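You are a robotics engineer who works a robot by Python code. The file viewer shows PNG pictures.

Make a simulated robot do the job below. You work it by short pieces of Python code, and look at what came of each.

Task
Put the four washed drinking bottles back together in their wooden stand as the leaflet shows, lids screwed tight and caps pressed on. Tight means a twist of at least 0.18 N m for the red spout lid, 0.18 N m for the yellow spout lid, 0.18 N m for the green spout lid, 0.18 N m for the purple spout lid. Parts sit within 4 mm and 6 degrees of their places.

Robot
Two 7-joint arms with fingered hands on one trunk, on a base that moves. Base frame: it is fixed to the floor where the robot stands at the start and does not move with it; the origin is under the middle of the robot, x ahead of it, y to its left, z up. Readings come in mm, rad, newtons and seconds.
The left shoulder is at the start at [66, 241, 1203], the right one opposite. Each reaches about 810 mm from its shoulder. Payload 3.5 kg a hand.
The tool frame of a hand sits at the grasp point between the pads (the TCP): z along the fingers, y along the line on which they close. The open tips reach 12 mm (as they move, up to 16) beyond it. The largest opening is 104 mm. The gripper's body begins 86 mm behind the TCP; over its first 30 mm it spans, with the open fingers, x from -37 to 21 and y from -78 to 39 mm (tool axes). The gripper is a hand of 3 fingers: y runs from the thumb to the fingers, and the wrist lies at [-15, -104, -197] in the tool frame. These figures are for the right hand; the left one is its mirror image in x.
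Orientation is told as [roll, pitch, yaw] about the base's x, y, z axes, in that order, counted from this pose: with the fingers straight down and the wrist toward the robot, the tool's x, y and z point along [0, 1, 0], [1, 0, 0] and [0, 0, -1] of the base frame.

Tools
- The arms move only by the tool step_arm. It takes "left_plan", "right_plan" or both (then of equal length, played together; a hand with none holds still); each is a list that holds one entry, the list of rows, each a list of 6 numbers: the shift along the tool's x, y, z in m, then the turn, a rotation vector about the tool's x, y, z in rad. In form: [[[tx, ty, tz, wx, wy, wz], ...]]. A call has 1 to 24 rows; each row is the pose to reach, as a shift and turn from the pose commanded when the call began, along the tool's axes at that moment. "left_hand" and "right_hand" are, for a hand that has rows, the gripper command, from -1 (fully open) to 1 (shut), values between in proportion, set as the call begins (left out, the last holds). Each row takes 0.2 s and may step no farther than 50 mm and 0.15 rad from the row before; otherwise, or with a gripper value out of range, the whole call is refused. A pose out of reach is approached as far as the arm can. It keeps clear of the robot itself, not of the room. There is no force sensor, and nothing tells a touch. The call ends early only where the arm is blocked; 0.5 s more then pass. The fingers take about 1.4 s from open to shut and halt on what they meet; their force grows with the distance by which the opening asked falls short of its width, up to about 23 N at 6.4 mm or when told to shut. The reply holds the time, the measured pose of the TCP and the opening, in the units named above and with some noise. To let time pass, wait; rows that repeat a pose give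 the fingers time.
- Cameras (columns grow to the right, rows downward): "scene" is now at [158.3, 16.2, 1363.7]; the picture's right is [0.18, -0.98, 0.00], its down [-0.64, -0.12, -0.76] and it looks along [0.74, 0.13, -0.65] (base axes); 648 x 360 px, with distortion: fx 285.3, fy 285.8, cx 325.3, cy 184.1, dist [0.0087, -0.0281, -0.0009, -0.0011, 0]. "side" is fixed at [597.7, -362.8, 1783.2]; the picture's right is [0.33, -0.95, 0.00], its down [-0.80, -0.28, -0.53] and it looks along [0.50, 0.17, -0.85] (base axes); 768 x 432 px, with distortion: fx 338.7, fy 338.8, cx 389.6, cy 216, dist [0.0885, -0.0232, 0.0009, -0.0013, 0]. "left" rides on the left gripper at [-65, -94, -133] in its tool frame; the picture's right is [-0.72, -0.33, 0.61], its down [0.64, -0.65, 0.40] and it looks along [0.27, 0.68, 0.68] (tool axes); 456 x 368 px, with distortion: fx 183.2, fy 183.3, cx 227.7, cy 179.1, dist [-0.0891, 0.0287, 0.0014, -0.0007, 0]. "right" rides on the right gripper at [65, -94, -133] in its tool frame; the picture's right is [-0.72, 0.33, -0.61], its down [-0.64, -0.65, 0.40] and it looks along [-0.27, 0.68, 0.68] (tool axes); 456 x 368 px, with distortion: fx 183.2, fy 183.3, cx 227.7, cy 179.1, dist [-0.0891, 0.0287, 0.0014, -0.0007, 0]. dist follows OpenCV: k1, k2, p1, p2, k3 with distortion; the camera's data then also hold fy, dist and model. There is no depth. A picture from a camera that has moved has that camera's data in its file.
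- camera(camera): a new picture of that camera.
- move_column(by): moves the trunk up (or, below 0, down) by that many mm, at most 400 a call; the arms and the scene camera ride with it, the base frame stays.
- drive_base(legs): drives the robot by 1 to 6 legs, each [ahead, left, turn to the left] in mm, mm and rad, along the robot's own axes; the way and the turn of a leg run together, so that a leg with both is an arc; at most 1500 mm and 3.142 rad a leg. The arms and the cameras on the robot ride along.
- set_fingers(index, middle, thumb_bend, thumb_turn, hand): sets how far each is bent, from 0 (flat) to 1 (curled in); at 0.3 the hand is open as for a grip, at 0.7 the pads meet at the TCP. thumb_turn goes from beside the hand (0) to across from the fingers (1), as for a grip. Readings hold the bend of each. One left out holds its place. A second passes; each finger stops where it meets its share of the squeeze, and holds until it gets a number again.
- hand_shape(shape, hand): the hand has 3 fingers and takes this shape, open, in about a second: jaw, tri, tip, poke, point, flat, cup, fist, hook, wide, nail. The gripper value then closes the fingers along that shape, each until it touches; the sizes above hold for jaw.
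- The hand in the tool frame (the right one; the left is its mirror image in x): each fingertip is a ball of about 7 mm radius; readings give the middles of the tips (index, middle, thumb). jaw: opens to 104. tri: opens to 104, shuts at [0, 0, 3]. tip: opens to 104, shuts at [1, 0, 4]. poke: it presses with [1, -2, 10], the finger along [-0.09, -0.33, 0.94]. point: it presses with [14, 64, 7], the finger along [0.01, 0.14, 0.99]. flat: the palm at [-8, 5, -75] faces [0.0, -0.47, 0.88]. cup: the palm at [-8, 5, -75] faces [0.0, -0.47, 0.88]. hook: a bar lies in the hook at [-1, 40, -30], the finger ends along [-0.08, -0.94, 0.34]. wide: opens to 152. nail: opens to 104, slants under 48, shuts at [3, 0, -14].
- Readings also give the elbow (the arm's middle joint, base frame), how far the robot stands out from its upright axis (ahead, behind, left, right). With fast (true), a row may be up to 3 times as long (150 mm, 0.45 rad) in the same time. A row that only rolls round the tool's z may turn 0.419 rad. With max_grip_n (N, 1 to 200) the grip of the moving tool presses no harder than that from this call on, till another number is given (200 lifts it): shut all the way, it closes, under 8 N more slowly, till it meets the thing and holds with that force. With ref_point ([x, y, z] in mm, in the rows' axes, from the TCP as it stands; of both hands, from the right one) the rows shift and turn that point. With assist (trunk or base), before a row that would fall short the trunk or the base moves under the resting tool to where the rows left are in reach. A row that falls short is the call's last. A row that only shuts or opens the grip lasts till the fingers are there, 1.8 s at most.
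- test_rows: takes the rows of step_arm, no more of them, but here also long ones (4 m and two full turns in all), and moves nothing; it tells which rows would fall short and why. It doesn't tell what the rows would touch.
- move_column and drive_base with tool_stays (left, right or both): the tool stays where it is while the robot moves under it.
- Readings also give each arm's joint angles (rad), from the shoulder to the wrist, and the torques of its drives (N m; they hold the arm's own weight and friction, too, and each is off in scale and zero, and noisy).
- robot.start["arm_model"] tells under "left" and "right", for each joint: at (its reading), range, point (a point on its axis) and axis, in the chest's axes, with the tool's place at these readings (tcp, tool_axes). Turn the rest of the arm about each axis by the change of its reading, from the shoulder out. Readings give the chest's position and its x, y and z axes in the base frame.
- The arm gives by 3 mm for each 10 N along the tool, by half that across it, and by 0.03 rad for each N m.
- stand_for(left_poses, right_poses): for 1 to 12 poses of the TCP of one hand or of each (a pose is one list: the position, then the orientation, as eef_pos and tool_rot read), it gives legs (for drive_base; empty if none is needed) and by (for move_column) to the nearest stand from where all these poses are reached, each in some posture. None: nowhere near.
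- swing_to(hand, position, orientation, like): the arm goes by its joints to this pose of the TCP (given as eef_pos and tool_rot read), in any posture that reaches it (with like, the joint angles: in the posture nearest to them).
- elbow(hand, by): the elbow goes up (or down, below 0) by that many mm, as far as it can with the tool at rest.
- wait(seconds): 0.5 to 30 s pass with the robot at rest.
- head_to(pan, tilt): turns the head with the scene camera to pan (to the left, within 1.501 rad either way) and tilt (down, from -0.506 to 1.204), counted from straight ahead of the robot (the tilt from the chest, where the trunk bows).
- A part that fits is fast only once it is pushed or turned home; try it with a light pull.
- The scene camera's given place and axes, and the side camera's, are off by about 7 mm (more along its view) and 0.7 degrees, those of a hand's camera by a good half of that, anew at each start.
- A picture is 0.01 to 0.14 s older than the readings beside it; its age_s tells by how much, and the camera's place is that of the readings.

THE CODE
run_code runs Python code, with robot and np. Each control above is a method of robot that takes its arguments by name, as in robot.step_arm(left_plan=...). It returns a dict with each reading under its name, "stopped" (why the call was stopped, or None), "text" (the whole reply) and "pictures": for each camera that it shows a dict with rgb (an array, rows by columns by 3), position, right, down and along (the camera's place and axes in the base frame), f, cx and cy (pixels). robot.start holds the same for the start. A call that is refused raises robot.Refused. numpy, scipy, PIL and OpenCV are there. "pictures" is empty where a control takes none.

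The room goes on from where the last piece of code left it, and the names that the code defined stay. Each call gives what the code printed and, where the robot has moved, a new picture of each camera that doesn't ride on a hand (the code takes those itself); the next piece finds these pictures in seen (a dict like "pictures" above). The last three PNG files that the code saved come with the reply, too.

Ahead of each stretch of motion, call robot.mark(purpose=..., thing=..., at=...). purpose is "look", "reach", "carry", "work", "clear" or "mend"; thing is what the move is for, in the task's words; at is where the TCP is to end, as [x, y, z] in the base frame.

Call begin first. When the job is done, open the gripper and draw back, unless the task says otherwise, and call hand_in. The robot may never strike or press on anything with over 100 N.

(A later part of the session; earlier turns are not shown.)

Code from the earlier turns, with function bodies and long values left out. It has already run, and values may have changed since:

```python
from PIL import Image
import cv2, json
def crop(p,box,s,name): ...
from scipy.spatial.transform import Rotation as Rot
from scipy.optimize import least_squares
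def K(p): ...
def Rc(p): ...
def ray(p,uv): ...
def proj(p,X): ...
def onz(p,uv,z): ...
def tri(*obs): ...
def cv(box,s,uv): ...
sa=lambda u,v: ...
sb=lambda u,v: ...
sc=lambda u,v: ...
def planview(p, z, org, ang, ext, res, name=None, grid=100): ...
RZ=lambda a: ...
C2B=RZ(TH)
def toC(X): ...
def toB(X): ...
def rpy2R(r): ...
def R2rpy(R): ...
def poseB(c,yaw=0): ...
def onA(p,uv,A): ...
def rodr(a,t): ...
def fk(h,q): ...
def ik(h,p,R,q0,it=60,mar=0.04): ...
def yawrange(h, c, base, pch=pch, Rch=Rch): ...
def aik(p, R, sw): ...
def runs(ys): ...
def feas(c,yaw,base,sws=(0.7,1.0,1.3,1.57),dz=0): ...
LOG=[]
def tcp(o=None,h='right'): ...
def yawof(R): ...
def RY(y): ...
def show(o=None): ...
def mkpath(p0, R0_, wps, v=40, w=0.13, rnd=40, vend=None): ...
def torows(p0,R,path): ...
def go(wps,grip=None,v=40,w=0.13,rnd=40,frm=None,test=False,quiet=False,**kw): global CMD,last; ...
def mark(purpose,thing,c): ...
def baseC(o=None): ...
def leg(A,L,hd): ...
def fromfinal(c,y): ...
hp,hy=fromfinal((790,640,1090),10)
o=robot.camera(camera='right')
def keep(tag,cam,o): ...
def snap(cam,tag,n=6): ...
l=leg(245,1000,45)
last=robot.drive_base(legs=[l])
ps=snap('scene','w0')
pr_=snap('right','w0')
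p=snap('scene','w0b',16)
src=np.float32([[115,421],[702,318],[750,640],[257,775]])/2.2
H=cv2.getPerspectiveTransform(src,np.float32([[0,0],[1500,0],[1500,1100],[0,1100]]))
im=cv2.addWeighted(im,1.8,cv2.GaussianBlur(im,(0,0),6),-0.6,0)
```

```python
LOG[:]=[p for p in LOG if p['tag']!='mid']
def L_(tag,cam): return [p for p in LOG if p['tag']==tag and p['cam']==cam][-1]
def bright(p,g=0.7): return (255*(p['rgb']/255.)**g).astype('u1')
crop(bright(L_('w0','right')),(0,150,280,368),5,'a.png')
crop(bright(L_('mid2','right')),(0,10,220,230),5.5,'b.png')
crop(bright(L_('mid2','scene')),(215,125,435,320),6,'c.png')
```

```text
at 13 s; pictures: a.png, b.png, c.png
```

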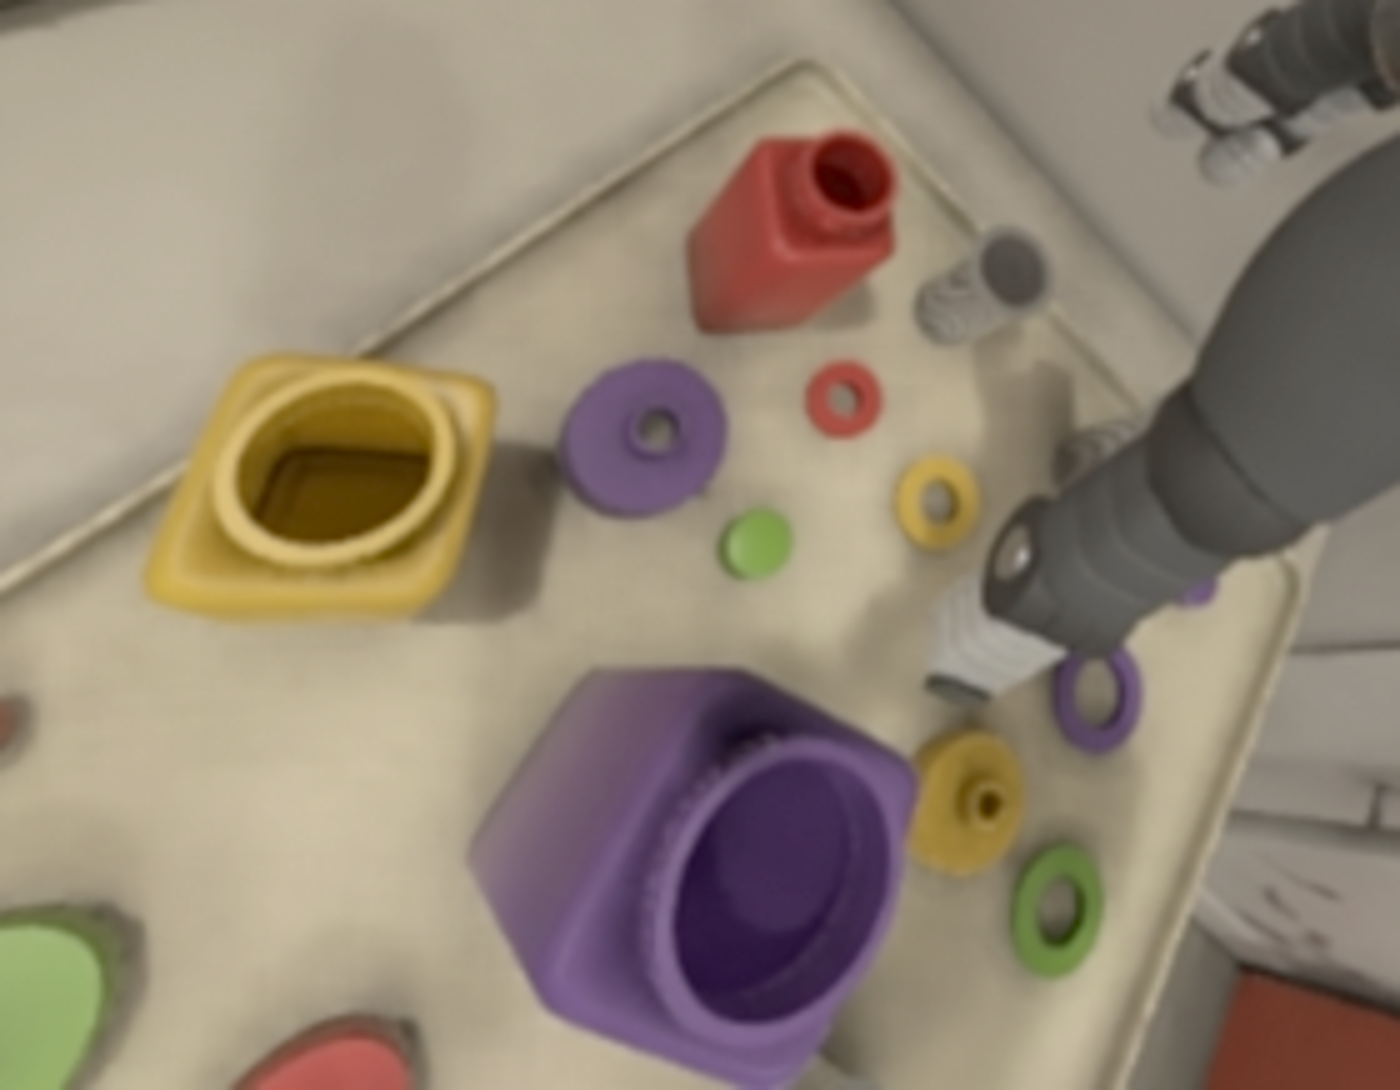

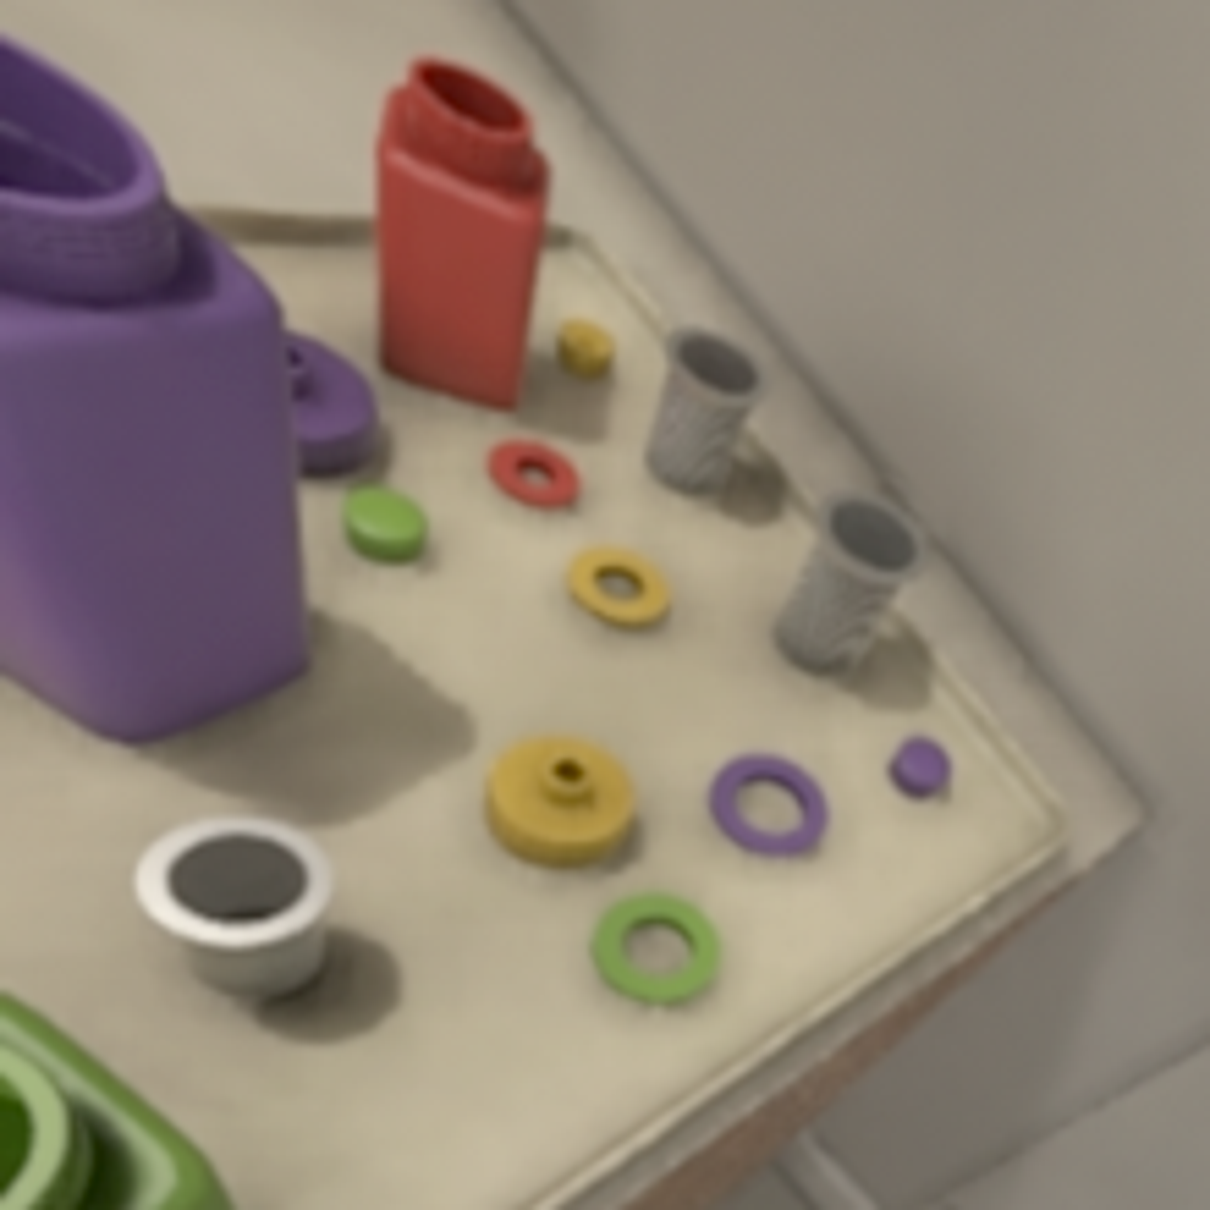

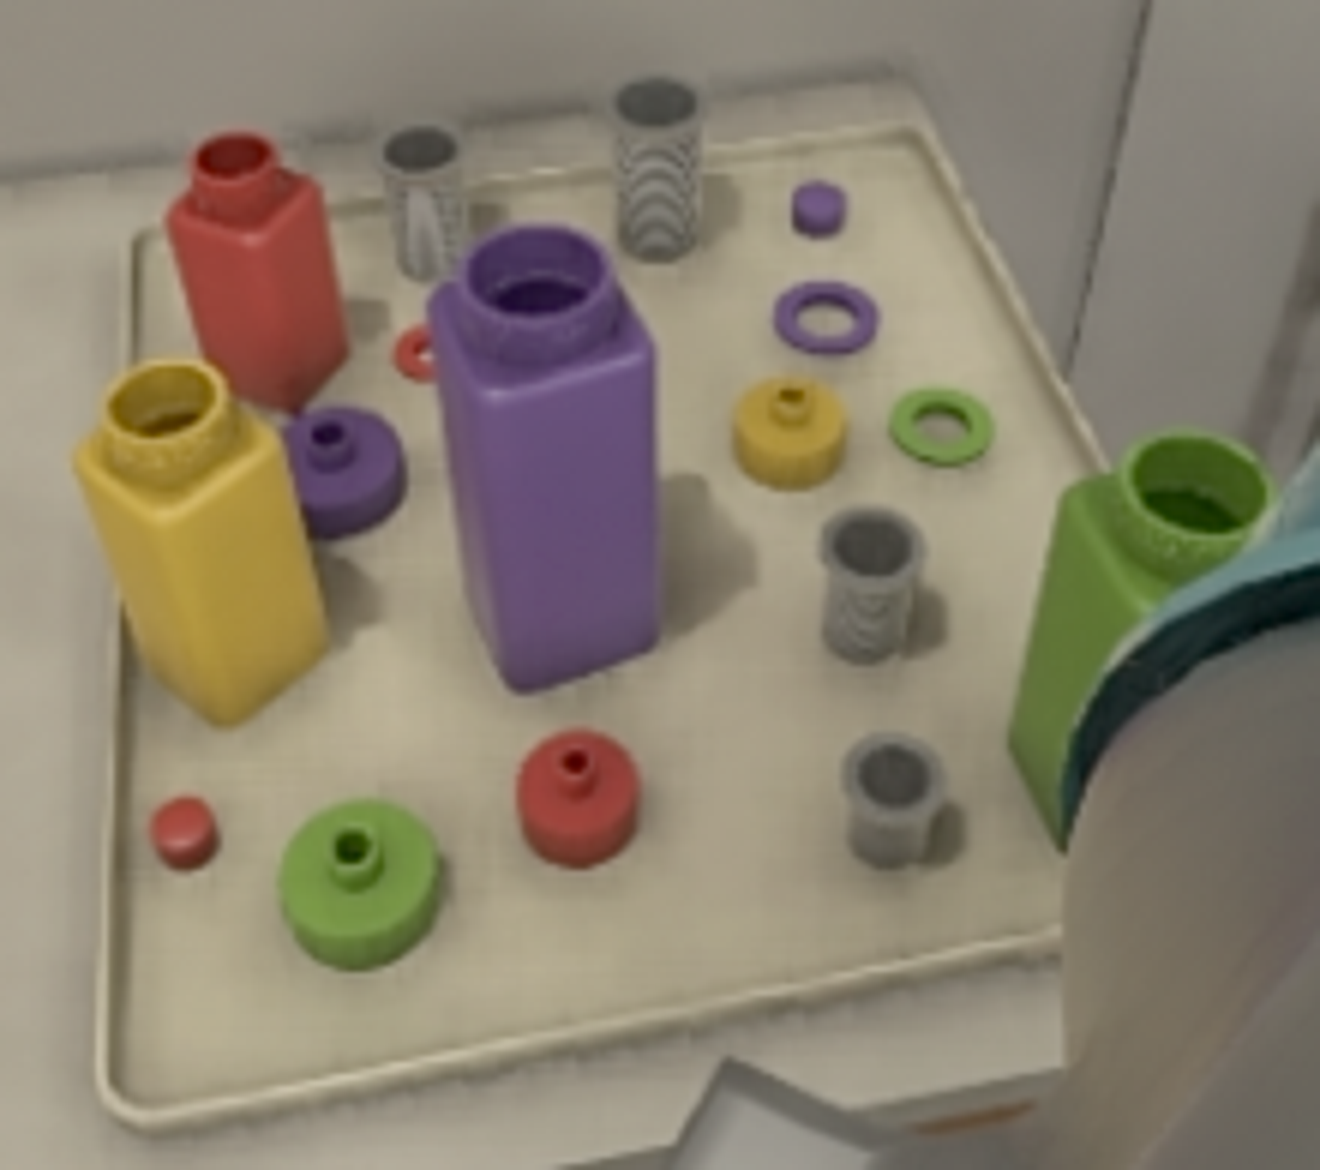

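```python
P={};PR={}   # values, priors (mean, sd)
def setp(k,v,sd,keepv=False):
    if not(keepv and k in P):P[k]=float(v)
    PR[k]=(float(v),float(sd))
CK=['tx','ty','tz','rx','ry','rz']
for c,s in(('scene',1),('side',1),('right',.6),('left',.6)):
    for k,sd in zip(CK,(5,5,8,.01,.01,.01)): setp(c+'.'+k,0,sd*s)
def pid(p): return p['tag']+'/'+p['cam']
def campar(p):
    i=pid(p)
    if i+'.tx' not in P:
        f=1e-3 if p['cam']=='side' else 1
        for k,sd in zip(CK,(.5,.5,.5,.0015,.0015,.0015)): setp(i+'.'+k,0,sd*f)
    return [p['cam']+'.'+k for k in CK],[i+'.'+k for k in CK]
def camd(p,pic=True):
    a,b=campar(p);return np.array([P[k] for k in a])+(np.array([P[k] for k in b]) if pic else 0)
def cam(p,d=None):
    if '_R' not in p: p['_R']=Rc(p)@C2B;p['_o']=toC(p['position'])
    d=camd(p) if d is None else d
    return p['_o']+p['_R'].T@d[:3],Rot.from_rotvec(d[3:]).as_matrix().T@p['_R']
def pj(p,X,cm=None):
    o,R=cm or cam(p);Y=(np.asarray(X,float)-o)@R.T;z=np.maximum(Y[...,2],1e-3);x=Y[...,0]/z;y=Y[...,1]/z;r2=x*x+y*y
    k1,k2,p1,p2,k3=p['dist'];f=1+k1*r2+k2*r2*r2
    uv=np.stack([p['f']*(x*f+2*p1*x*y+p2*(r2+2*x*x))+p['cx'],p['fy']*(y*f+p1*(r2+2*y*y)+2*p2*x*y)+p['cy']],-1)
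    return np.where((r2>3.5)[...,None],-999.,uv)
def rayC(p,uv):
    o,R=cam(p);n=cv2.undistortPointsIter(np.array(uv,float).reshape(-1,1,2),K(p),np.array(p['dist'],float),None,None,(3,50,1e-9)).reshape(-1,2)
    d=np.c_[n,np.ones(len(n))]@R;d/=np.linalg.norm(d,axis=1)[:,None];return o,(d[0] if np.ndim(uv)==1 else d)
def onzC(p,uv,z):
    o,d=rayC(p,uv);return o+d*np.array((z-o[2])/d[...,2])[...,None]
A_=lambda u,v:cv((0,150),5,(u,v));B_=lambda u,v:cv((0,10),5.5,(u,v));C_=lambda u,v:cv((215,125),6,(u,v))
F25=lambda u,v:cv((0,0),2.5,(u,v));F22=lambda u,v:cv((0,0),2.2,(u,v))
obs={('w0','right'):{k:A_(*v) for k,v in dict(botR=(849,175),botY=(335,465),botP=(778,886),lidP=(656,429),ringR=(844,399),ringY=(937,501),capG=(758,541),strG=(1012,268),ringP=(1097,692),lidY=(985,801),ringG=(1058,908)).items()},
('mid2','right'):{k:B_(*v) for k,v in dict(botR=(470,98),capY=(585,343),ringR=(534,471),ringY=(619,583),capG=(386,516),strG=(715,363),strP=(872,535),capP=(920,762),ringP=(769,801),lidY=(568,770),ringG=(657,945),strY=(236,877)).items()},
('mid2','scene'):{k:C_(*v) for k,v in dict(botR=(235,155),strG=(421,149),strP=(656,103),capP=(819,200),ringP=(827,314),lidY=(791,395),ringG=(942,423),botP=(537,268),botY=(165,398),lidP=(326,435),strY=(871,546),strR=(894,773),botG=(1194,481),lidR=(575,761),lidG=(352,847),capR=(183,822)).items()},
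('start','side'):{k:sa(*v) for k,v in dict(botY=(400,175),botR=(681,141),botP=(451,350),botG=(320,829),capR=(286,289),lidG=(250,379),lidR=(313,495),ringR=(701,331),ringY=(737,428),lidP=(568,284),capG=(602,384),capY=(762,209),strG=(824,265),strP=(900,428),capP=(940,614),ringP=(799,633),lidY=(653,601),ringG=(686,742),strY=(469,664),strR=(297,700)).items()},
('start','scene'):{k:sb(*v) for k,v in dict(botY=(680,503),botR=(891,492),botP=(850,535),botG=(960,820),capR=(528,695),lidG=(548,735),lidR=(654,798),ringR=(910,692),ringY=(984,746),strR=(741,912),strG=(1028,595),strP=(1184,662)).items()},
('w0','scene'):{k:F22(*v) for k,v in dict(leafTL=(115,421),leafTR=(702,318),leafBR=(750,640),leafBL=(257,775),botR=(891,335),strP=(1001,310),ringR=(927,404)).items()}}
obs[('start','side')].update(leafTL=sc(245,78),leafTR=sc(473,580),leafBR=sc(272,968),leafBL=sc(106,480),s1=sc(632,790),s2=sc(828,738),s3=sc(458,358),s4=sc(634,322),k1=sc(646,710),k2=sc(786,680),k3=sc(733,583),k4=sc(610,610))
obs[('start','scene')].update(leafTL=sb(273,72),leafTR=sb(585,195),leafBR=sb(380,585),leafBL=sb(135,392),s1=sb(590,480),s2=sb(706,450))
obs[('w0','right')].update(s1=F25(142,274),s2=F25(279,240),k1=F25(148,213),k2=F25(248,199),k3=F25(180,125),k4=F25(63,123))
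obs[('mid2','scene')].update(leafTR=F22(243,306),leafBR=F22(337,620),s2=F22(364,371))
names=sorted({k for v in obs.values() for k in v if sum(k in w for w in obs.values())>1})
X0={k:toC(tri(*[(L_(*i),v[k]) for i,v in obs.items() if k in v])[0]) for k in names}
ck=sorted({k for i in obs for l in campar(L_(*i)) for k in l})
def res(x):
    for k,v in zip(ck,x):P[k]=v*PR[k][1]
    X=dict(zip(names,x[len(ck):].reshape(-1,3)));r=[x[:len(ck)]]
    for i,v in obs.items():
        ks=[k for k in v if k in X];r.append(((pj(L_(*i),np.array([X[k] for k in ks]))-np.array([v[k] for k in ks]))/.35).ravel())
    return np.concatenate(r)
sol=least_squares(res,np.r_[np.zeros(len(ck)),np.array([X0[k] for k in names]).ravel()],loss='soft_l1',f_scale=1.5);r=res(sol.x)
X1=dict(zip(names,sol.x[len(ck):].reshape(-1,3)))
print(np.sqrt((r[len(ck):]**2).mean())*.35)
for c in('scene','side','right'):print(c,[round(P[c+'.'+k],4) for k in CK])
for k in names:print(k,X1[k].round(1))
```

```text
0.2094091260847919
scene [np.float64(0.0674), np.float64(6.8872), np.float64(-7.5485), np.float64(-0.0089), np.float64(-0.0122), np.float64(-0.0013)]
side [np.float64(2.2984), np.float64(-3.8136), np.float64(-2.2385), np.float64(0.0052), np.float64(0.0026), np.float64(0.003)]
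right [np.float64(2.1889), np.float64(2.9945), np.float64(1.6562), np.float64(-0.0035), np.float64(-0.0035), np.float64(-0.0014)]
botG [584.1 408.4 966.9]
botP [700.9 595.7 987.4]
botR [869.8 702.6 927.2]
botY [706.4 725.2 947.1]
capG [791.  618.9 816.3]
capP [924.2 428.3 815.8]
capR [624.6 744.5 817.4]
capY [929.3 699.2 811.9]
k1 [876.  994.5 865.2]
k2 [ 966.1 1002.9  853.6]
k3 [ 959.8 1081.9  860.7]
k4 [ 883.8 1089.6  853.2]
leafBL [ 611.8 1354.7  804.1]
leafBR [625.7 938.1 801. ]
leafTL [ 760.6 1357.8 1062.7]
leafTR [ 775.6  941.9 1060.9]
lidG [591.8 684.3 834.6]
lidP [789.5 680.6 835.3]
lidR [610.  603.9 834.1]
lidY [773.3 482.6 835.2]
ringG [766.9 413.4 810. ]
ringP [846.6 445.5 810.3]
ringR [861.  632.8 811. ]
ringY [858.3 567.6 810.3]
s1 [859.8 979.3 817.7]
s2 [985.6 977.3 819.2]
strG [933.6 624.5 872.2]
strP [928.5 511.3 886.2]
strR [576.4 496.3 844. ]
strY [666.3 479.7 857.6]
at 13 s; pictures: none, as the robot has not moved
```

```python
src=r'''
from scipy.ndimage import map_coordinates, gaussian_filter
INST={}  # name -> dict(kind,part,frame)
POSE=['x','y','z','yaw','ax','ay']
SHP=dict(bot=['a','rc','hb','H','ro','ri'],lid=['ro','hb','H','rs','rsi'],cap=['ro','H'],ring=['ro','ri','H'],str=['ro','rb','ri','H'],stand=['w','l0','l1','hb','H','t']+[k+c for c in 'RYGP' for k in('s','y')])
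def addinst(name,part,x,y,z,yaw=0,frame='world',sd=(5,5,3,.2,1e-5,1e-5),zkey=None,tilt=(0,0)):
    kind='stand' if part=='stand' else part[:-1]
    INST[name]=dict(kind=kind,part=part,frame=frame,zkey=zkey)
    for k,v,s in zip(POSE,(x,y,z,yaw,*tilt),sd): setp(name+'.'+k,v,s if(k!='yaw' or kind in('bot','stand')) else 1e-5)
def keys(n):
    I=INST[n];return [(I['zkey'] if k=='z' and I['zkey'] else n+'.'+k) for k in POSE]+[I['part']+'.'+k for k in SHP[I['kind']]]
def toolof(p):
    # tool pose that belongs to this hand picture (with the picture's own small correction)
    o,R=cam(p,camd(p)-camd(p,False));Rt=R.T@CAMR;return o-Rt@CAMT,Rt
def ipose(n,p,v):
    t=v[:3];R=Rot.from_rotvec([v[4],v[5],0]).as_matrix()@RZ(v[3])
    if INST[n]['frame']=='hand':
        pt,Rt=toolof(p) if p['cam']=='right' else tcp(p['rd']);F=Rt@np.diag([1,-1,-1.])
        return pt+Rt@t,F@R
    return t,R
def circ(r,z,n,w=1):
    a=(np.arange(n)+.5)*2*np.pi/n;c,s=np.cos(a),np.sin(a)
    return np.c_[r*c,r*s,np.full(n,z)],np.c_[-s,c,0*c],np.full(n,float(w))
def seg(a,b,n,w=1):
    a=np.array(a,float);b=np.array(b,float);u=(np.arange(n)+.5)/n
    return a+u[:,None]*(b-a),np.tile((b-a)/np.linalg.norm(b-a),(n,1)),np.full(n,float(w))
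def sil(r,z0,z1,o,n,w=1):
    D=np.hypot(o[0],o[1]);b=np.arctan2(o[1],o[0]);ok=D>r*1.1;d=np.arccos(min(r/D,1))
    return [seg((r*np.cos(b+s*d),r*np.sin(b+s*d),z0),(r*np.cos(b+s*d),r*np.sin(b+s*d),z1),n,w*ok) for s in(1,-1)]
def front(c,o,sg=1):
    X,T,w=c;return X,T,w*(sg*((o-X)[:,:2]*X[:,:2]).sum(1)>0)
def rsil(a,b,n1,n2,r,o,n):
    X,T,w=seg(a,b,n);n1=np.array(n1,float);n2=np.array(n2,float);N=np.cross(T,o-X);D=np.linalg.norm(N,axis=1)[:,None];N/=D
    N*=np.sign(N@(n1+n2))[:,None];V=np.cross(N,T);V*=np.sign((V*(o-X)).sum(1))[:,None];N=N*np.sqrt(1-(r/D)**2)+V*r/D
    return X+r*N,T,w*((N@n1>-.02)&(N@n2>-.02))
def curves(kind,s,o):
    if kind=='ring':
        ro,ri,H=s;return [front(circ(ro,H,40),o,-1),front(circ(ro,0,40),o),front(circ(ri,H,28),o),front(circ(ri,0,28,.5),o,-1),front(circ(ro,H,40,.3),o)]
    if kind=='cap':
        ro,H=s;e=1.5;return [front(circ(ro-.3*e,H-.3*e,28),o,-1),front(circ(ro,0,28),o)]+sil(ro,1,H-e,o,4)
    if kind=='lid':
        ro,hb,H,rs,rsi=s;return [front(circ(ro-.3,hb-.3,48),o,-1),front(circ(ro,0,48),o),circ(rsi,H,16,.7),circ(rs,H,20,.5),front(circ(rs,hb,20,.3),o)]+sil(ro,1,hb-1,o,5)+sil(rs,hb+1,H-1,o,3,.5)
    if kind=='str':
        ro,rb,ri,H=s;return [circ(ro,H,40),circ(ri,H,32),front(circ(rb,0,32,.7),o)]+sil(rb,2,H-4,o,10)
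    if kind=='bot':
        a,rc,hb,H,ro,ri=s;b=a-rc;out=[circ(ri,H,48),circ(ro,H,48,.7),front(circ(ro,hb,40,.3),o)]+sil(ro,hb+1,H-1,o,4)
        for k in range(4):
            R=RZ(k*np.pi/2);e1,e2=R[:,0],R[:,1];ez=np.array([0,0,1.])
            out+=[rsil(b*(e1+e2)+ez*rc,b*(e1+e2)+ez*(hb-rc),e1,e2,rc,o,24),rsil(b*(e1-e2)+ez*(hb-rc),b*(e1+e2)+ez*(hb-rc),e1,ez,rc,o,10),rsil(b*(e1-e2)+ez*rc,b*(e1+e2)+ez*rc,e1,-ez,rc,o,10)]
        return out
    if kind=='stand':
        w,l0,l1,hb,H,t=s[:6];out=[]
        def rect(x,y0,y1,z,nx,ny,wt=1): return [seg((-x,y0,z),(x,y0,z),nx,wt),seg((-x,y1,z),(x,y1,z),nx,wt),seg((-x,y0,z),(-x,y1,z),ny,wt),seg((x,y0,z),(x,y1,z),ny,wt)]
        out+=rect(w,l0,l1,hb,16,40)+rect(w,l0,l1,0,16,40,.4)
        for a,y in np.reshape(s[6:],(4,2)):
            out+=rect(a,y-a,y+a,H,14,14)+rect(a+t,y-a-t,y+a+t,H,14,14)+rect(a,y-a,y+a,hb,8,8,.3)+rect(a+t,y-a-t,y+a+t,hb,8,8,.3)
            for sx in(1,-1):
                for sy in(1,-1): out+=[seg((sx*a,y+sy*a,hb),(sx*a,y+sy*a,H),4,.5),seg((sx*(a+t),y+sy*(a+t),hb),(sx*(a+t),y+sy*(a+t),H),4,.5)]
        return out
def inside(kind,s,X,e=.35):
    r=np.hypot(X[...,0],X[...,1]);z=X[...,2];tb=lambda ro,ri,z0,z1:(r<ro-e)&(r>ri+e)&(z>z0+e)&(z<z1-e)
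    if kind=='ring':return tb(s[0],s[1],0,s[2])
    if kind=='cap':return tb(s[0]-.4,-1,0,s[1]-.4)
    if kind=='lid':return tb(s[0]-.3,-1,0,s[1]-.3)|tb(s[3],s[4],s[1]-1,s[2])
    if kind=='str':return tb(s[1],-1,0,s[3])|tb(s[0],s[2],s[3]-2.5,s[3])
    if kind=='bot':
        a,rc,hb,H,ro,ri=s;q=np.abs(X-[0,0,hb/2])-[a-rc,a-rc,hb/2-rc]
        return (np.linalg.norm(np.maximum(q,0),axis=-1)<rc-e)|tb(ro,ri,hb-1,H)
    if kind=='stand':
        w,l0,l1,hb,H,t=s[:6];x=np.abs(X[...,0]);y=X[...,1];m=(x<w-e)&(y>l0+e)&(y<l1-e)&(z<hb-e)
        for a,yc in np.reshape(s[6:],(4,2)):
            d=np.maximum(x,np.abs(y-yc));m|=(d>a+e)&(d<a+t-e)&(z<H-e)
        return m
def model(n,p,v=None,cm=None):
    v=np.array([P[k] for k in keys(n)]) if v is None else v
    t,R=ipose(n,p,v);o=R.T@((cm or cam(p))[0]-t);c=curves(INST[n]['kind'],v[6:],o)
    return np.concatenate([a[0] for a in c])@R.T+t,np.concatenate([a[1] for a in c])@R.T,np.concatenate([a[2] for a in c])
STEPS=np.r_[np.arange(.7,12,.7),np.arange(12,60,2),np.arange(60,260,4)]
def visible(p,X):
    o=cam(p)[0];d=o-X;D=np.linalg.norm(d,axis=1);d/=D[:,None];Q=X[:,None]+d[:,None]*STEPS[None,:,None];vis=np.ones(len(X),bool);ok=STEPS[None]<D[:,None]
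    for n in p['objs']:
        v=np.array([P[k] for k in keys(n)]);t,R=ipose(n,p,v);kind=INST[n]['kind']
        m=ok&(np.abs(Q[...,0]-t[0])<70)&(np.abs(Q[...,1]-t[1])<(400 if kind=='stand' else 70))
        if m.any():
            h=np.zeros(m.shape,bool);h[m]=inside(kind,v[6:],(Q[m]-t)@R);vis&=~h.any(1)
    # leaflet
    a,b,c=LEAF;nn=np.cross(b-a,c-a);tt=((a-X)@nn)/(d@nn);Y=X+d*tt[:,None];uv=np.linalg.lstsq(np.c_[b-a,c-a],(Y-a).T,rcond=None)[0]
    vis&=~((tt>0)&(tt<D)&(uv>-.01).all(0)&(uv<1.01).all(0))
    return vis
def feat(p):
    if '_f' not in p:
        im=p['rgb'].astype(float)+8;Y=im.mean(2,keepdims=True);p['_f']=np.concatenate([2.0*im/Y,np.log(Y)*.8],2)
        p['_f']=np.stack([gaussian_filter(p['_f'][...,i],.4) for i in range(4)],-1)
    return p['_f']
def measure(p,n,win):
    X,T,w=model(n,p);uv=pj(p,X);t=pj(p,X+.2*T)-uv;tl=np.linalg.norm(t,axis=1);t/=np.maximum(tl,1e-9)[:,None];N=np.c_[-t[:,1],t[:,0]];h,wd=p['rgb'].shape[:2]
    ok=(w>0)&(uv[:,0]>3)&(uv[:,0]<wd-4)&(uv[:,1]>3)&(uv[:,1]<h-4)&(tl>1e-3);i=np.where(ok)[0]
    if p.get('mask') is not None and len(i): i=i[~p['mask'][uv[i,1].round().astype(int),uv[i,0].round().astype(int)]]
    if len(i): i=i[visible(p,X[i])]
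    if not len(i): return None
    s=np.arange(-win-.5,win+.51,.25);Q=uv[i,None]+s[None,:,None]*N[i,None];F=feat(p)
    pr=np.stack([map_coordinates(F[...,c],[Q[...,1],Q[...,0]],order=3,mode='nearest') for c in range(4)],-1)
    g=np.linalg.norm(pr[:,2:]-pr[:,:-2],axis=-1)*2;s=s[1:-1]
    pk=np.zeros(g.shape,bool);pk[:,1:-1]=(g[:,1:-1]>=g[:,:-2])&(g[:,1:-1]>g[:,2:])
    sc=np.where(pk,g*np.exp(-.5*(s/(.8*win))**2),0);j=sc.argmax(1).clip(1,len(s)-2);r=np.arange(len(i))
    a,b,c=g[r,j-1],g[r,j],g[r,j+1];off=s[j]+.25*np.clip(.5*(a-c)/np.minimum(a-2*b+c,-1e-9),-.5,.5)
    good=(sc.max(1)>0)&(b>.025);dens=np.clip(p['f']/np.linalg.norm(X[i]-cam(p)[0],axis=1)*2,.3,1)
    return dict(i=i[good],N=N[i][good],m=(uv[i]+off[:,None]*N[i])[good],w=(w[i]*np.clip(b/.12,0,1)*dens)[good],uv=uv[i])
def fit(pics,free,wins=(3,2,1.5),only=None,sig=.3,nit=2,verb=True):
    for win in wins:
        O=[(p,n,measure(p,n,win)) for p in pics for n in p['objs'] if (only is None or n in only) and n not in p.get('skip',())];O=[x for x in O if x[2] and len(x[2]['i'])>2]
        ks=sorted({k for p,n,_ in O for k in keys(n)+sum(campar(p),[]) if free(k) and PR[k][1]>2e-5});ix={k:j for j,k in enumerate(ks)}
        sd=np.array([PR[k][1] for k in ks]);mu=np.array([PR[k][0] for k in ks])
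        for it in range(nit):
            Hm=np.eye(len(ks));g=(np.array([P[k] for k in ks])-mu)/sd;st={}
            for p,n,o in O:
                kk=keys(n);v=np.array([P[k] for k in kk]);cm=cam(p);X=model(n,p,v,cm)[0][o['i']]
                f=lambda X,cm:((pj(p,X,cm)-o['m'])*o['N']).sum(1);r=f(X,cm);J=[];jj=[]
                for a,k in enumerate(kk):
                    if k in ix:
                        e=1e-4 if a in(3,4,5) else .02;v2=v.copy();v2[a]+=e;J.append((f(model(n,p,v2,cm)[0][o['i']],cm)-r)/e);jj.append(ix[k])
                ca,cb=campar(p);d=camd(p);held=INST[n]['frame']=='hand' and p['cam']=='right'
                for a in range(6):
                    tg=[k for k in((ca[a],) if held else(ca[a],cb[a])) if k in ix]
                    if tg:
                        e=.02 if a<3 else 1e-4;d2=d.copy();d2[a]+=e;c=(f(X,cam(p,d2))-r)/e
                        for k in tg:J.append(c);jj.append(ix[k])
                st[(pid(p),n)]=(len(r),np.sqrt((o['w']*r*r).sum()/o['w'].sum()))
                if not jj:continue
                J=np.array(J).T*sd[jj];W=o['w']/(1+(r/(.3*win))**2)/sig**2*.4
                Hm[np.ix_(jj,jj)]+=J.T@(J*W[:,None]);g[jj]+=J.T@(W*r)
            dx=-np.linalg.solve(Hm,g)*sd
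            for k,d in zip(ks,dx):P[k]+=float(d)
    SD.update(zip(ks,np.sqrt(np.diag(np.linalg.inv(Hm)))*sd))
    if verb:
        for p in pics:
            a=np.array([v for (i,n),v in st.items() if i==pid(p)]).reshape(-1,2)
            if len(a):print(pid(p),int(a[:,0].sum()),'rms %.2f'%np.sqrt((a[:,0]*a[:,1]**2).sum()/a[:,0].sum()),'dpic',(camd(p)-camd(p,False))*[1,1,1,1000,1000,1000])
    return st
def overlay(p,box,s,name,objs=None,extra=None,g=.7):
    im=np.array(Image.fromarray(bright(p,g)).crop(box).resize((int((box[2]-box[0])*s),int((box[3]-box[1])*s)),Image.BICUBIC))
    tf=lambda u:tuple(((np.array(u)+.5-box[:2])*s-.5).round().astype(int).tolist())
    for n in (p['objs'] if objs is None else objs):
        o=measure(p,n,1.5)
        if o:
            for u in o['uv']:cv2.circle(im,tf(u),1,(0,255,255),-1)
    if extra is not None:
        for u in pj(p,np.reshape(extra,(-1,3))):cv2.circle(im,tf(u),2,(255,0,255),-1)
    if name:Image.fromarray(im).save(name)
    return im
def rep(n,shape=True):
    print(n,' '.join('%s=%.*f(%.1f)'%(k.split('.')[-1],4 if j in(3,4,5) else 1,P[k],SD.get(k,0)*(1000 if j in(3,4,5) else 1)) for j,k in enumerate(keys(n)) if PR[k][1]>2e-5 and(shape or j<6)))
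'''
SD={};exec(src)
pt,Rt=tcp(robot.start);p=L_('start','right');o,R=cam(p,np.zeros(6));print(Rt.T@(o-pt),R@Rt)
acc=[]
for t in('start','mid2','w0'):
    p=L_(t,'right');pt,Rt=tcp(p['rd']);o,R=cam(p,np.zeros(6));acc.append((Rt.T@(o-pt),R@Rt));print(t,acc[-1][0],Rot.from_matrix(acc[-1][1]).as_rotvec())
```

```text
[  65.867  -93.3   -133.066] [[-0.721  0.326 -0.612]
 [-0.64  -0.652  0.406]
 [-0.267  0.684  0.679]]
start [  65.867  -93.3   -133.066] [ 0.676 -0.838 -2.346]
mid2 [  66.104  -93.678 -133.537] [ 0.679 -0.837 -2.343]
w0 [  66.632  -92.525 -131.247] [ 0.679 -0.836 -2.344]
at 13 s; pictures: none, as the robot has not moved
```

```python
CAMT=np.array([65.4,-93.6,-132.7]);CAMR=Rot.from_matrix([a[1] for a in acc]).mean().as_matrix()
LEAF=(X1['leafTR'],X1['leafTL'],X1['leafBR'])
sd_=L_('start','side');w0=L_('w0','right')
for k in('s1','s2','s3','s4'):print(k,onzC(sd_,obs[('start','side')][k],818).round())
for z in (845,852):
  for k in('k1','k2','k3','k4'):print(k,onzC(sd_,obs[('start','side')][k],z).round(),onzC(w0,obs[('w0','right')][k],z).round())
setp('tray.z',806,3)
for j,c in enumerate('RYGP'):
    for k,v,s in zip(SHP['bot'],(23.5+3*j,5,104+20*j,120+20*j,18+3*j,15+3*j),(2,1,3,3,2,2)):setp('bot%s.%s'%(c,k),v,s)
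    for k,v,s in zip(SHP['lid'],(21.5+3*j,18,29,6.5+j,4+j*.8),(2,2,2,1,1)):setp('lid%s.%s'%(c,k),v,s)
    for k,v,s in zip(SHP['cap'],(9.5+j,12),(1,2)):setp('cap%s.%s'%(c,k),v,s)
    for k,v,s in zip(SHP['ring'],(16.5+3*j,7+3*j,4.5),(2,2,1)):setp('ring%s.%s'%(c,k),v,s)
    for k,v,s in zip(SHP['str'],(17.5+2.5*j,13+2.5*j,11.5+2.5*j,38+14*j),(2,2,2,3)):setp('str%s.%s'%(c,k),v,s)
    for kind in('bot','lid','cap','ring','str'):
        addinst(kind+c+'@t',kind+c,*X1[kind+c][:2],806,zkey='tray.z')
def yaw_from(p,a,b,z):
    d=onzC(p,a,z)-onzC(p,b,z);return (np.arctan2(d[1],d[0])+np.pi/4)%(np.pi/2)-np.pi/4
m2=L_('mid2','scene')
P['botR@t.yaw']=yaw_from(w0,A_(700,330),A_(790,328),808);P['botY@t.yaw']=yaw_from(w0,A_(200,615),A_(410,615),925)
P['botP@t.yaw']=yaw_from(m2,C_(530,690),C_(655,645),808);P['botG@t.yaw']=yaw_from(sd_,sa(345,965),sa(430,915),808)
for c in'RYGP':PR['bot%s@t.yaw'%c]=(P['bot%s@t.yaw'%c],.2);print(c,np.degrees(P['bot%s@t.yaw'%c]))
TR=[k+c+'@t' for k in('bot','lid','cap','ring','str') for c in'RYGP']
def polymask(p,polys):
    m=np.zeros(p['rgb'].shape[:2],'u1')
    for q in polys:cv2.fillPoly(m,[np.array(q).round().astype('i4')],1)
    return m.astype(bool)
HANDOPEN=np.array([(455,720),(452,690),(490,630),(570,590),(600,510),(660,450),(605,478),(565,435),(600,380),(700,330),(760,325),(1140,420),(1140,920),(1020,920),(950,770),(850,700),(790,590),(650,660),(560,712),(490,737)])/2.5
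for p in LOG:
    p['objs']=list(TR)
    if p['cam']=='right':p['mask']=polymask(p,[HANDOPEN])
for t in('mid2','w0'):L_(t,'scene')['mask']=polymask(m2,[np.array([(660,792),(730,655),(855,680),(855,530),(930,465),(1030,305),(1425,305),(1425,792)])/2.2])
L_('start','scene')['mask']=polymask(m2,[[(472,190),(494,150),(648,140),(648,300),(495,270),(495,205)]])
L_('w0','side')['mask']=polymask(sd_,[[(190,280),(320,170),(420,190),(420,222),(375,238),(340,232),(260,310)]])
pics=[L_('start','side'),L_('start','scene'),L_('mid2','scene'),L_('mid2','right'),L_('w0','scene'),L_('w0','right')]
nocam=lambda k:'/' not in k and k.split('.')[0] not in('scene','side','right','left')
fit(pics,nocam,wins=(3,2.5,2),verb=False);fit(pics,lambda k:True,wins=(2,1.5,1.5))
for n in TR:rep(n)
overlay(w0,(0,150,280,368),5,'a.png');overlay(L_('mid2','right'),(0,10,220,230),5.5,'b.png');overlay(m2,(215,125,435,320),6,'c.png');
```

```text
s1 [860. 980. 818.]
s2 [986. 979. 818.]
s3 [ 864. 1379.  818.]
s4 [ 991. 1375.  818.]
k1 [ 881. 1014.  845.] [ 887. 1011.  845.]
k2 [ 969. 1009.  845.] [ 973. 1011.  845.]
k3 [ 965. 1094.  845.] [ 972. 1100.  845.]
k4 [ 885. 1098.  845.] [ 888. 1098.  845.]
k1 [ 880. 1009.  852.] [ 883. 1005.  852.]
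k2 [ 967. 1003.  852.] [ 967. 1005.  852.]
k3 [ 963. 1088.  852.] [ 966. 1092.  852.]
k4 [ 884. 1092.  852.] [ 884. 1091.  852.]
R -41.13777292732342
Y 37.14560289007514
G 8.223054705766673
P 12.33470437365619
start/side 2168 rms 0.39 dpic [ 0. -0. -0.  0.  0.  0.]
start/scene 1458 rms 0.49 dpic [-0.056  0.233  0.105  0.95   0.028 -0.11 ]
mid2/scene 1883 rms 0.42 dpic [-0.324 -0.076 -0.072 -0.773  0.173  0.25 ]
mid2/right 1303 rms 0.40 dpic [ 0.176 -0.187 -0.256 -0.188  0.093  0.145]
w0/scene 653 rms 0.40 dpic [ 0.376 -0.112 -0.071 -0.373 -0.489 -0.112]
w0/right 1288 rms 0.38 dpic [-0.167  0.272  0.247  0.192  0.039 -0.091]
botR@t x=870.7(0.8) y=703.9(0.8) z=805.9(2.1) yaw=-0.6449(6.2) a=24.7(0.1) rc=5.6(0.5) hb=103.5(0.4) H=123.6(0.3) ro=14.4(0.1) ri=14.4(0.1)
botY@t x=707.4(0.8) y=726.8(0.8) z=805.9(2.1) yaw=0.6509(5.8) a=27.5(0.2) rc=4.5(0.6) hb=124.0(0.5) H=143.5(0.3) ro=17.3(0.1) ri=17.2(0.1)
botG@t x=583.4(0.6) y=408.5(0.6) z=805.9(2.1) yaw=0.0772(6.0) a=29.8(0.2) rc=6.1(0.7) hb=143.3(0.7) H=163.0(0.4) ro=20.1(0.1) ri=19.5(0.1)
botP@t x=701.7(0.7) y=596.7(0.7) z=805.9(2.1) yaw=0.2113(5.5) a=31.9(0.2) rc=6.2(0.7) hb=164.7(0.5) H=183.7(0.4) ro=26.2(0.1) ri=22.4(0.1)
lidR@t x=609.8(0.7) y=604.9(0.7) z=805.9(2.1) ro=22.2(0.1) hb=17.7(0.5) H=31.3(0.5) rs=3.9(0.3) rsi=3.7(0.3)
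lidY@t x=773.3(0.7) y=483.0(0.7) z=805.9(2.1) ro=25.2(0.1) hb=17.0(0.5) H=31.6(0.4) rs=4.7(0.2) rsi=4.6(0.2)
lidG@t x=591.7(0.8) y=685.2(0.8) z=805.9(2.1) ro=27.8(0.1) hb=17.2(0.5) H=32.0(0.5) rs=6.0(0.3) rsi=5.7(0.3)
lidP@t x=790.5(0.8) y=681.9(0.8) z=805.9(2.1) ro=29.4(0.1) hb=18.6(0.5) H=32.2(0.5) rs=6.6(0.2) rsi=6.4(0.2)
capR@t x=625.5(0.9) y=746.4(0.9) z=805.9(2.1) ro=10.5(0.2) H=14.1(0.7)
capY@t x=929.4(0.9) y=698.2(0.9) z=805.9(2.1) ro=11.6(0.2) H=13.7(0.7)
capG@t x=791.3(0.8) y=620.1(0.8) z=805.9(2.1) ro=13.0(0.1) H=13.8(0.7)
capP@t x=926.0(0.9) y=428.5(0.8) z=805.9(2.1) ro=13.7(0.2) H=12.2(0.8)
ringR@t x=862.3(0.8) y=633.5(0.8) z=805.9(2.1) ro=16.6(0.1) ri=7.8(0.2) H=5.8(0.4)
ringY@t x=859.6(0.8) y=568.5(0.8) z=805.9(2.1) ro=20.5(0.2) ri=8.2(0.2) H=5.3(0.5)
ringG@t x=767.4(0.7) y=413.8(0.7) z=805.9(2.1) ro=22.8(0.1) ri=12.1(0.2) H=4.4(0.4)
ringP@t x=847.9(0.7) y=445.6(0.7) z=805.9(2.1) ro=24.7(0.2) ri=15.4(0.2) H=4.5(0.5)
strR@t x=576.6(0.7) y=497.5(0.7) z=805.9(2.1) ro=12.0(0.1) rb=13.7(0.2) ri=11.9(0.2) H=39.7(0.4)
strY@t x=666.5(0.7) y=480.0(0.7) z=805.9(2.1) ro=21.0(0.1) rb=16.7(0.2) ri=14.2(0.1) H=53.1(0.4)
strG@t x=934.9(0.8) y=625.1(0.8) z=805.9(2.1) ro=16.9(0.1) rb=18.5(0.2) ri=16.8(0.1) H=68.2(0.3)
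strP@t x=929.5(0.8) y=511.7(0.8) z=805.9(2.1) ro=19.4(0.1) rb=20.8(0.2) ri=19.4(0.2) H=81.9(0.3)
at 13 s; pictures: a.png, b.png, c.png
```

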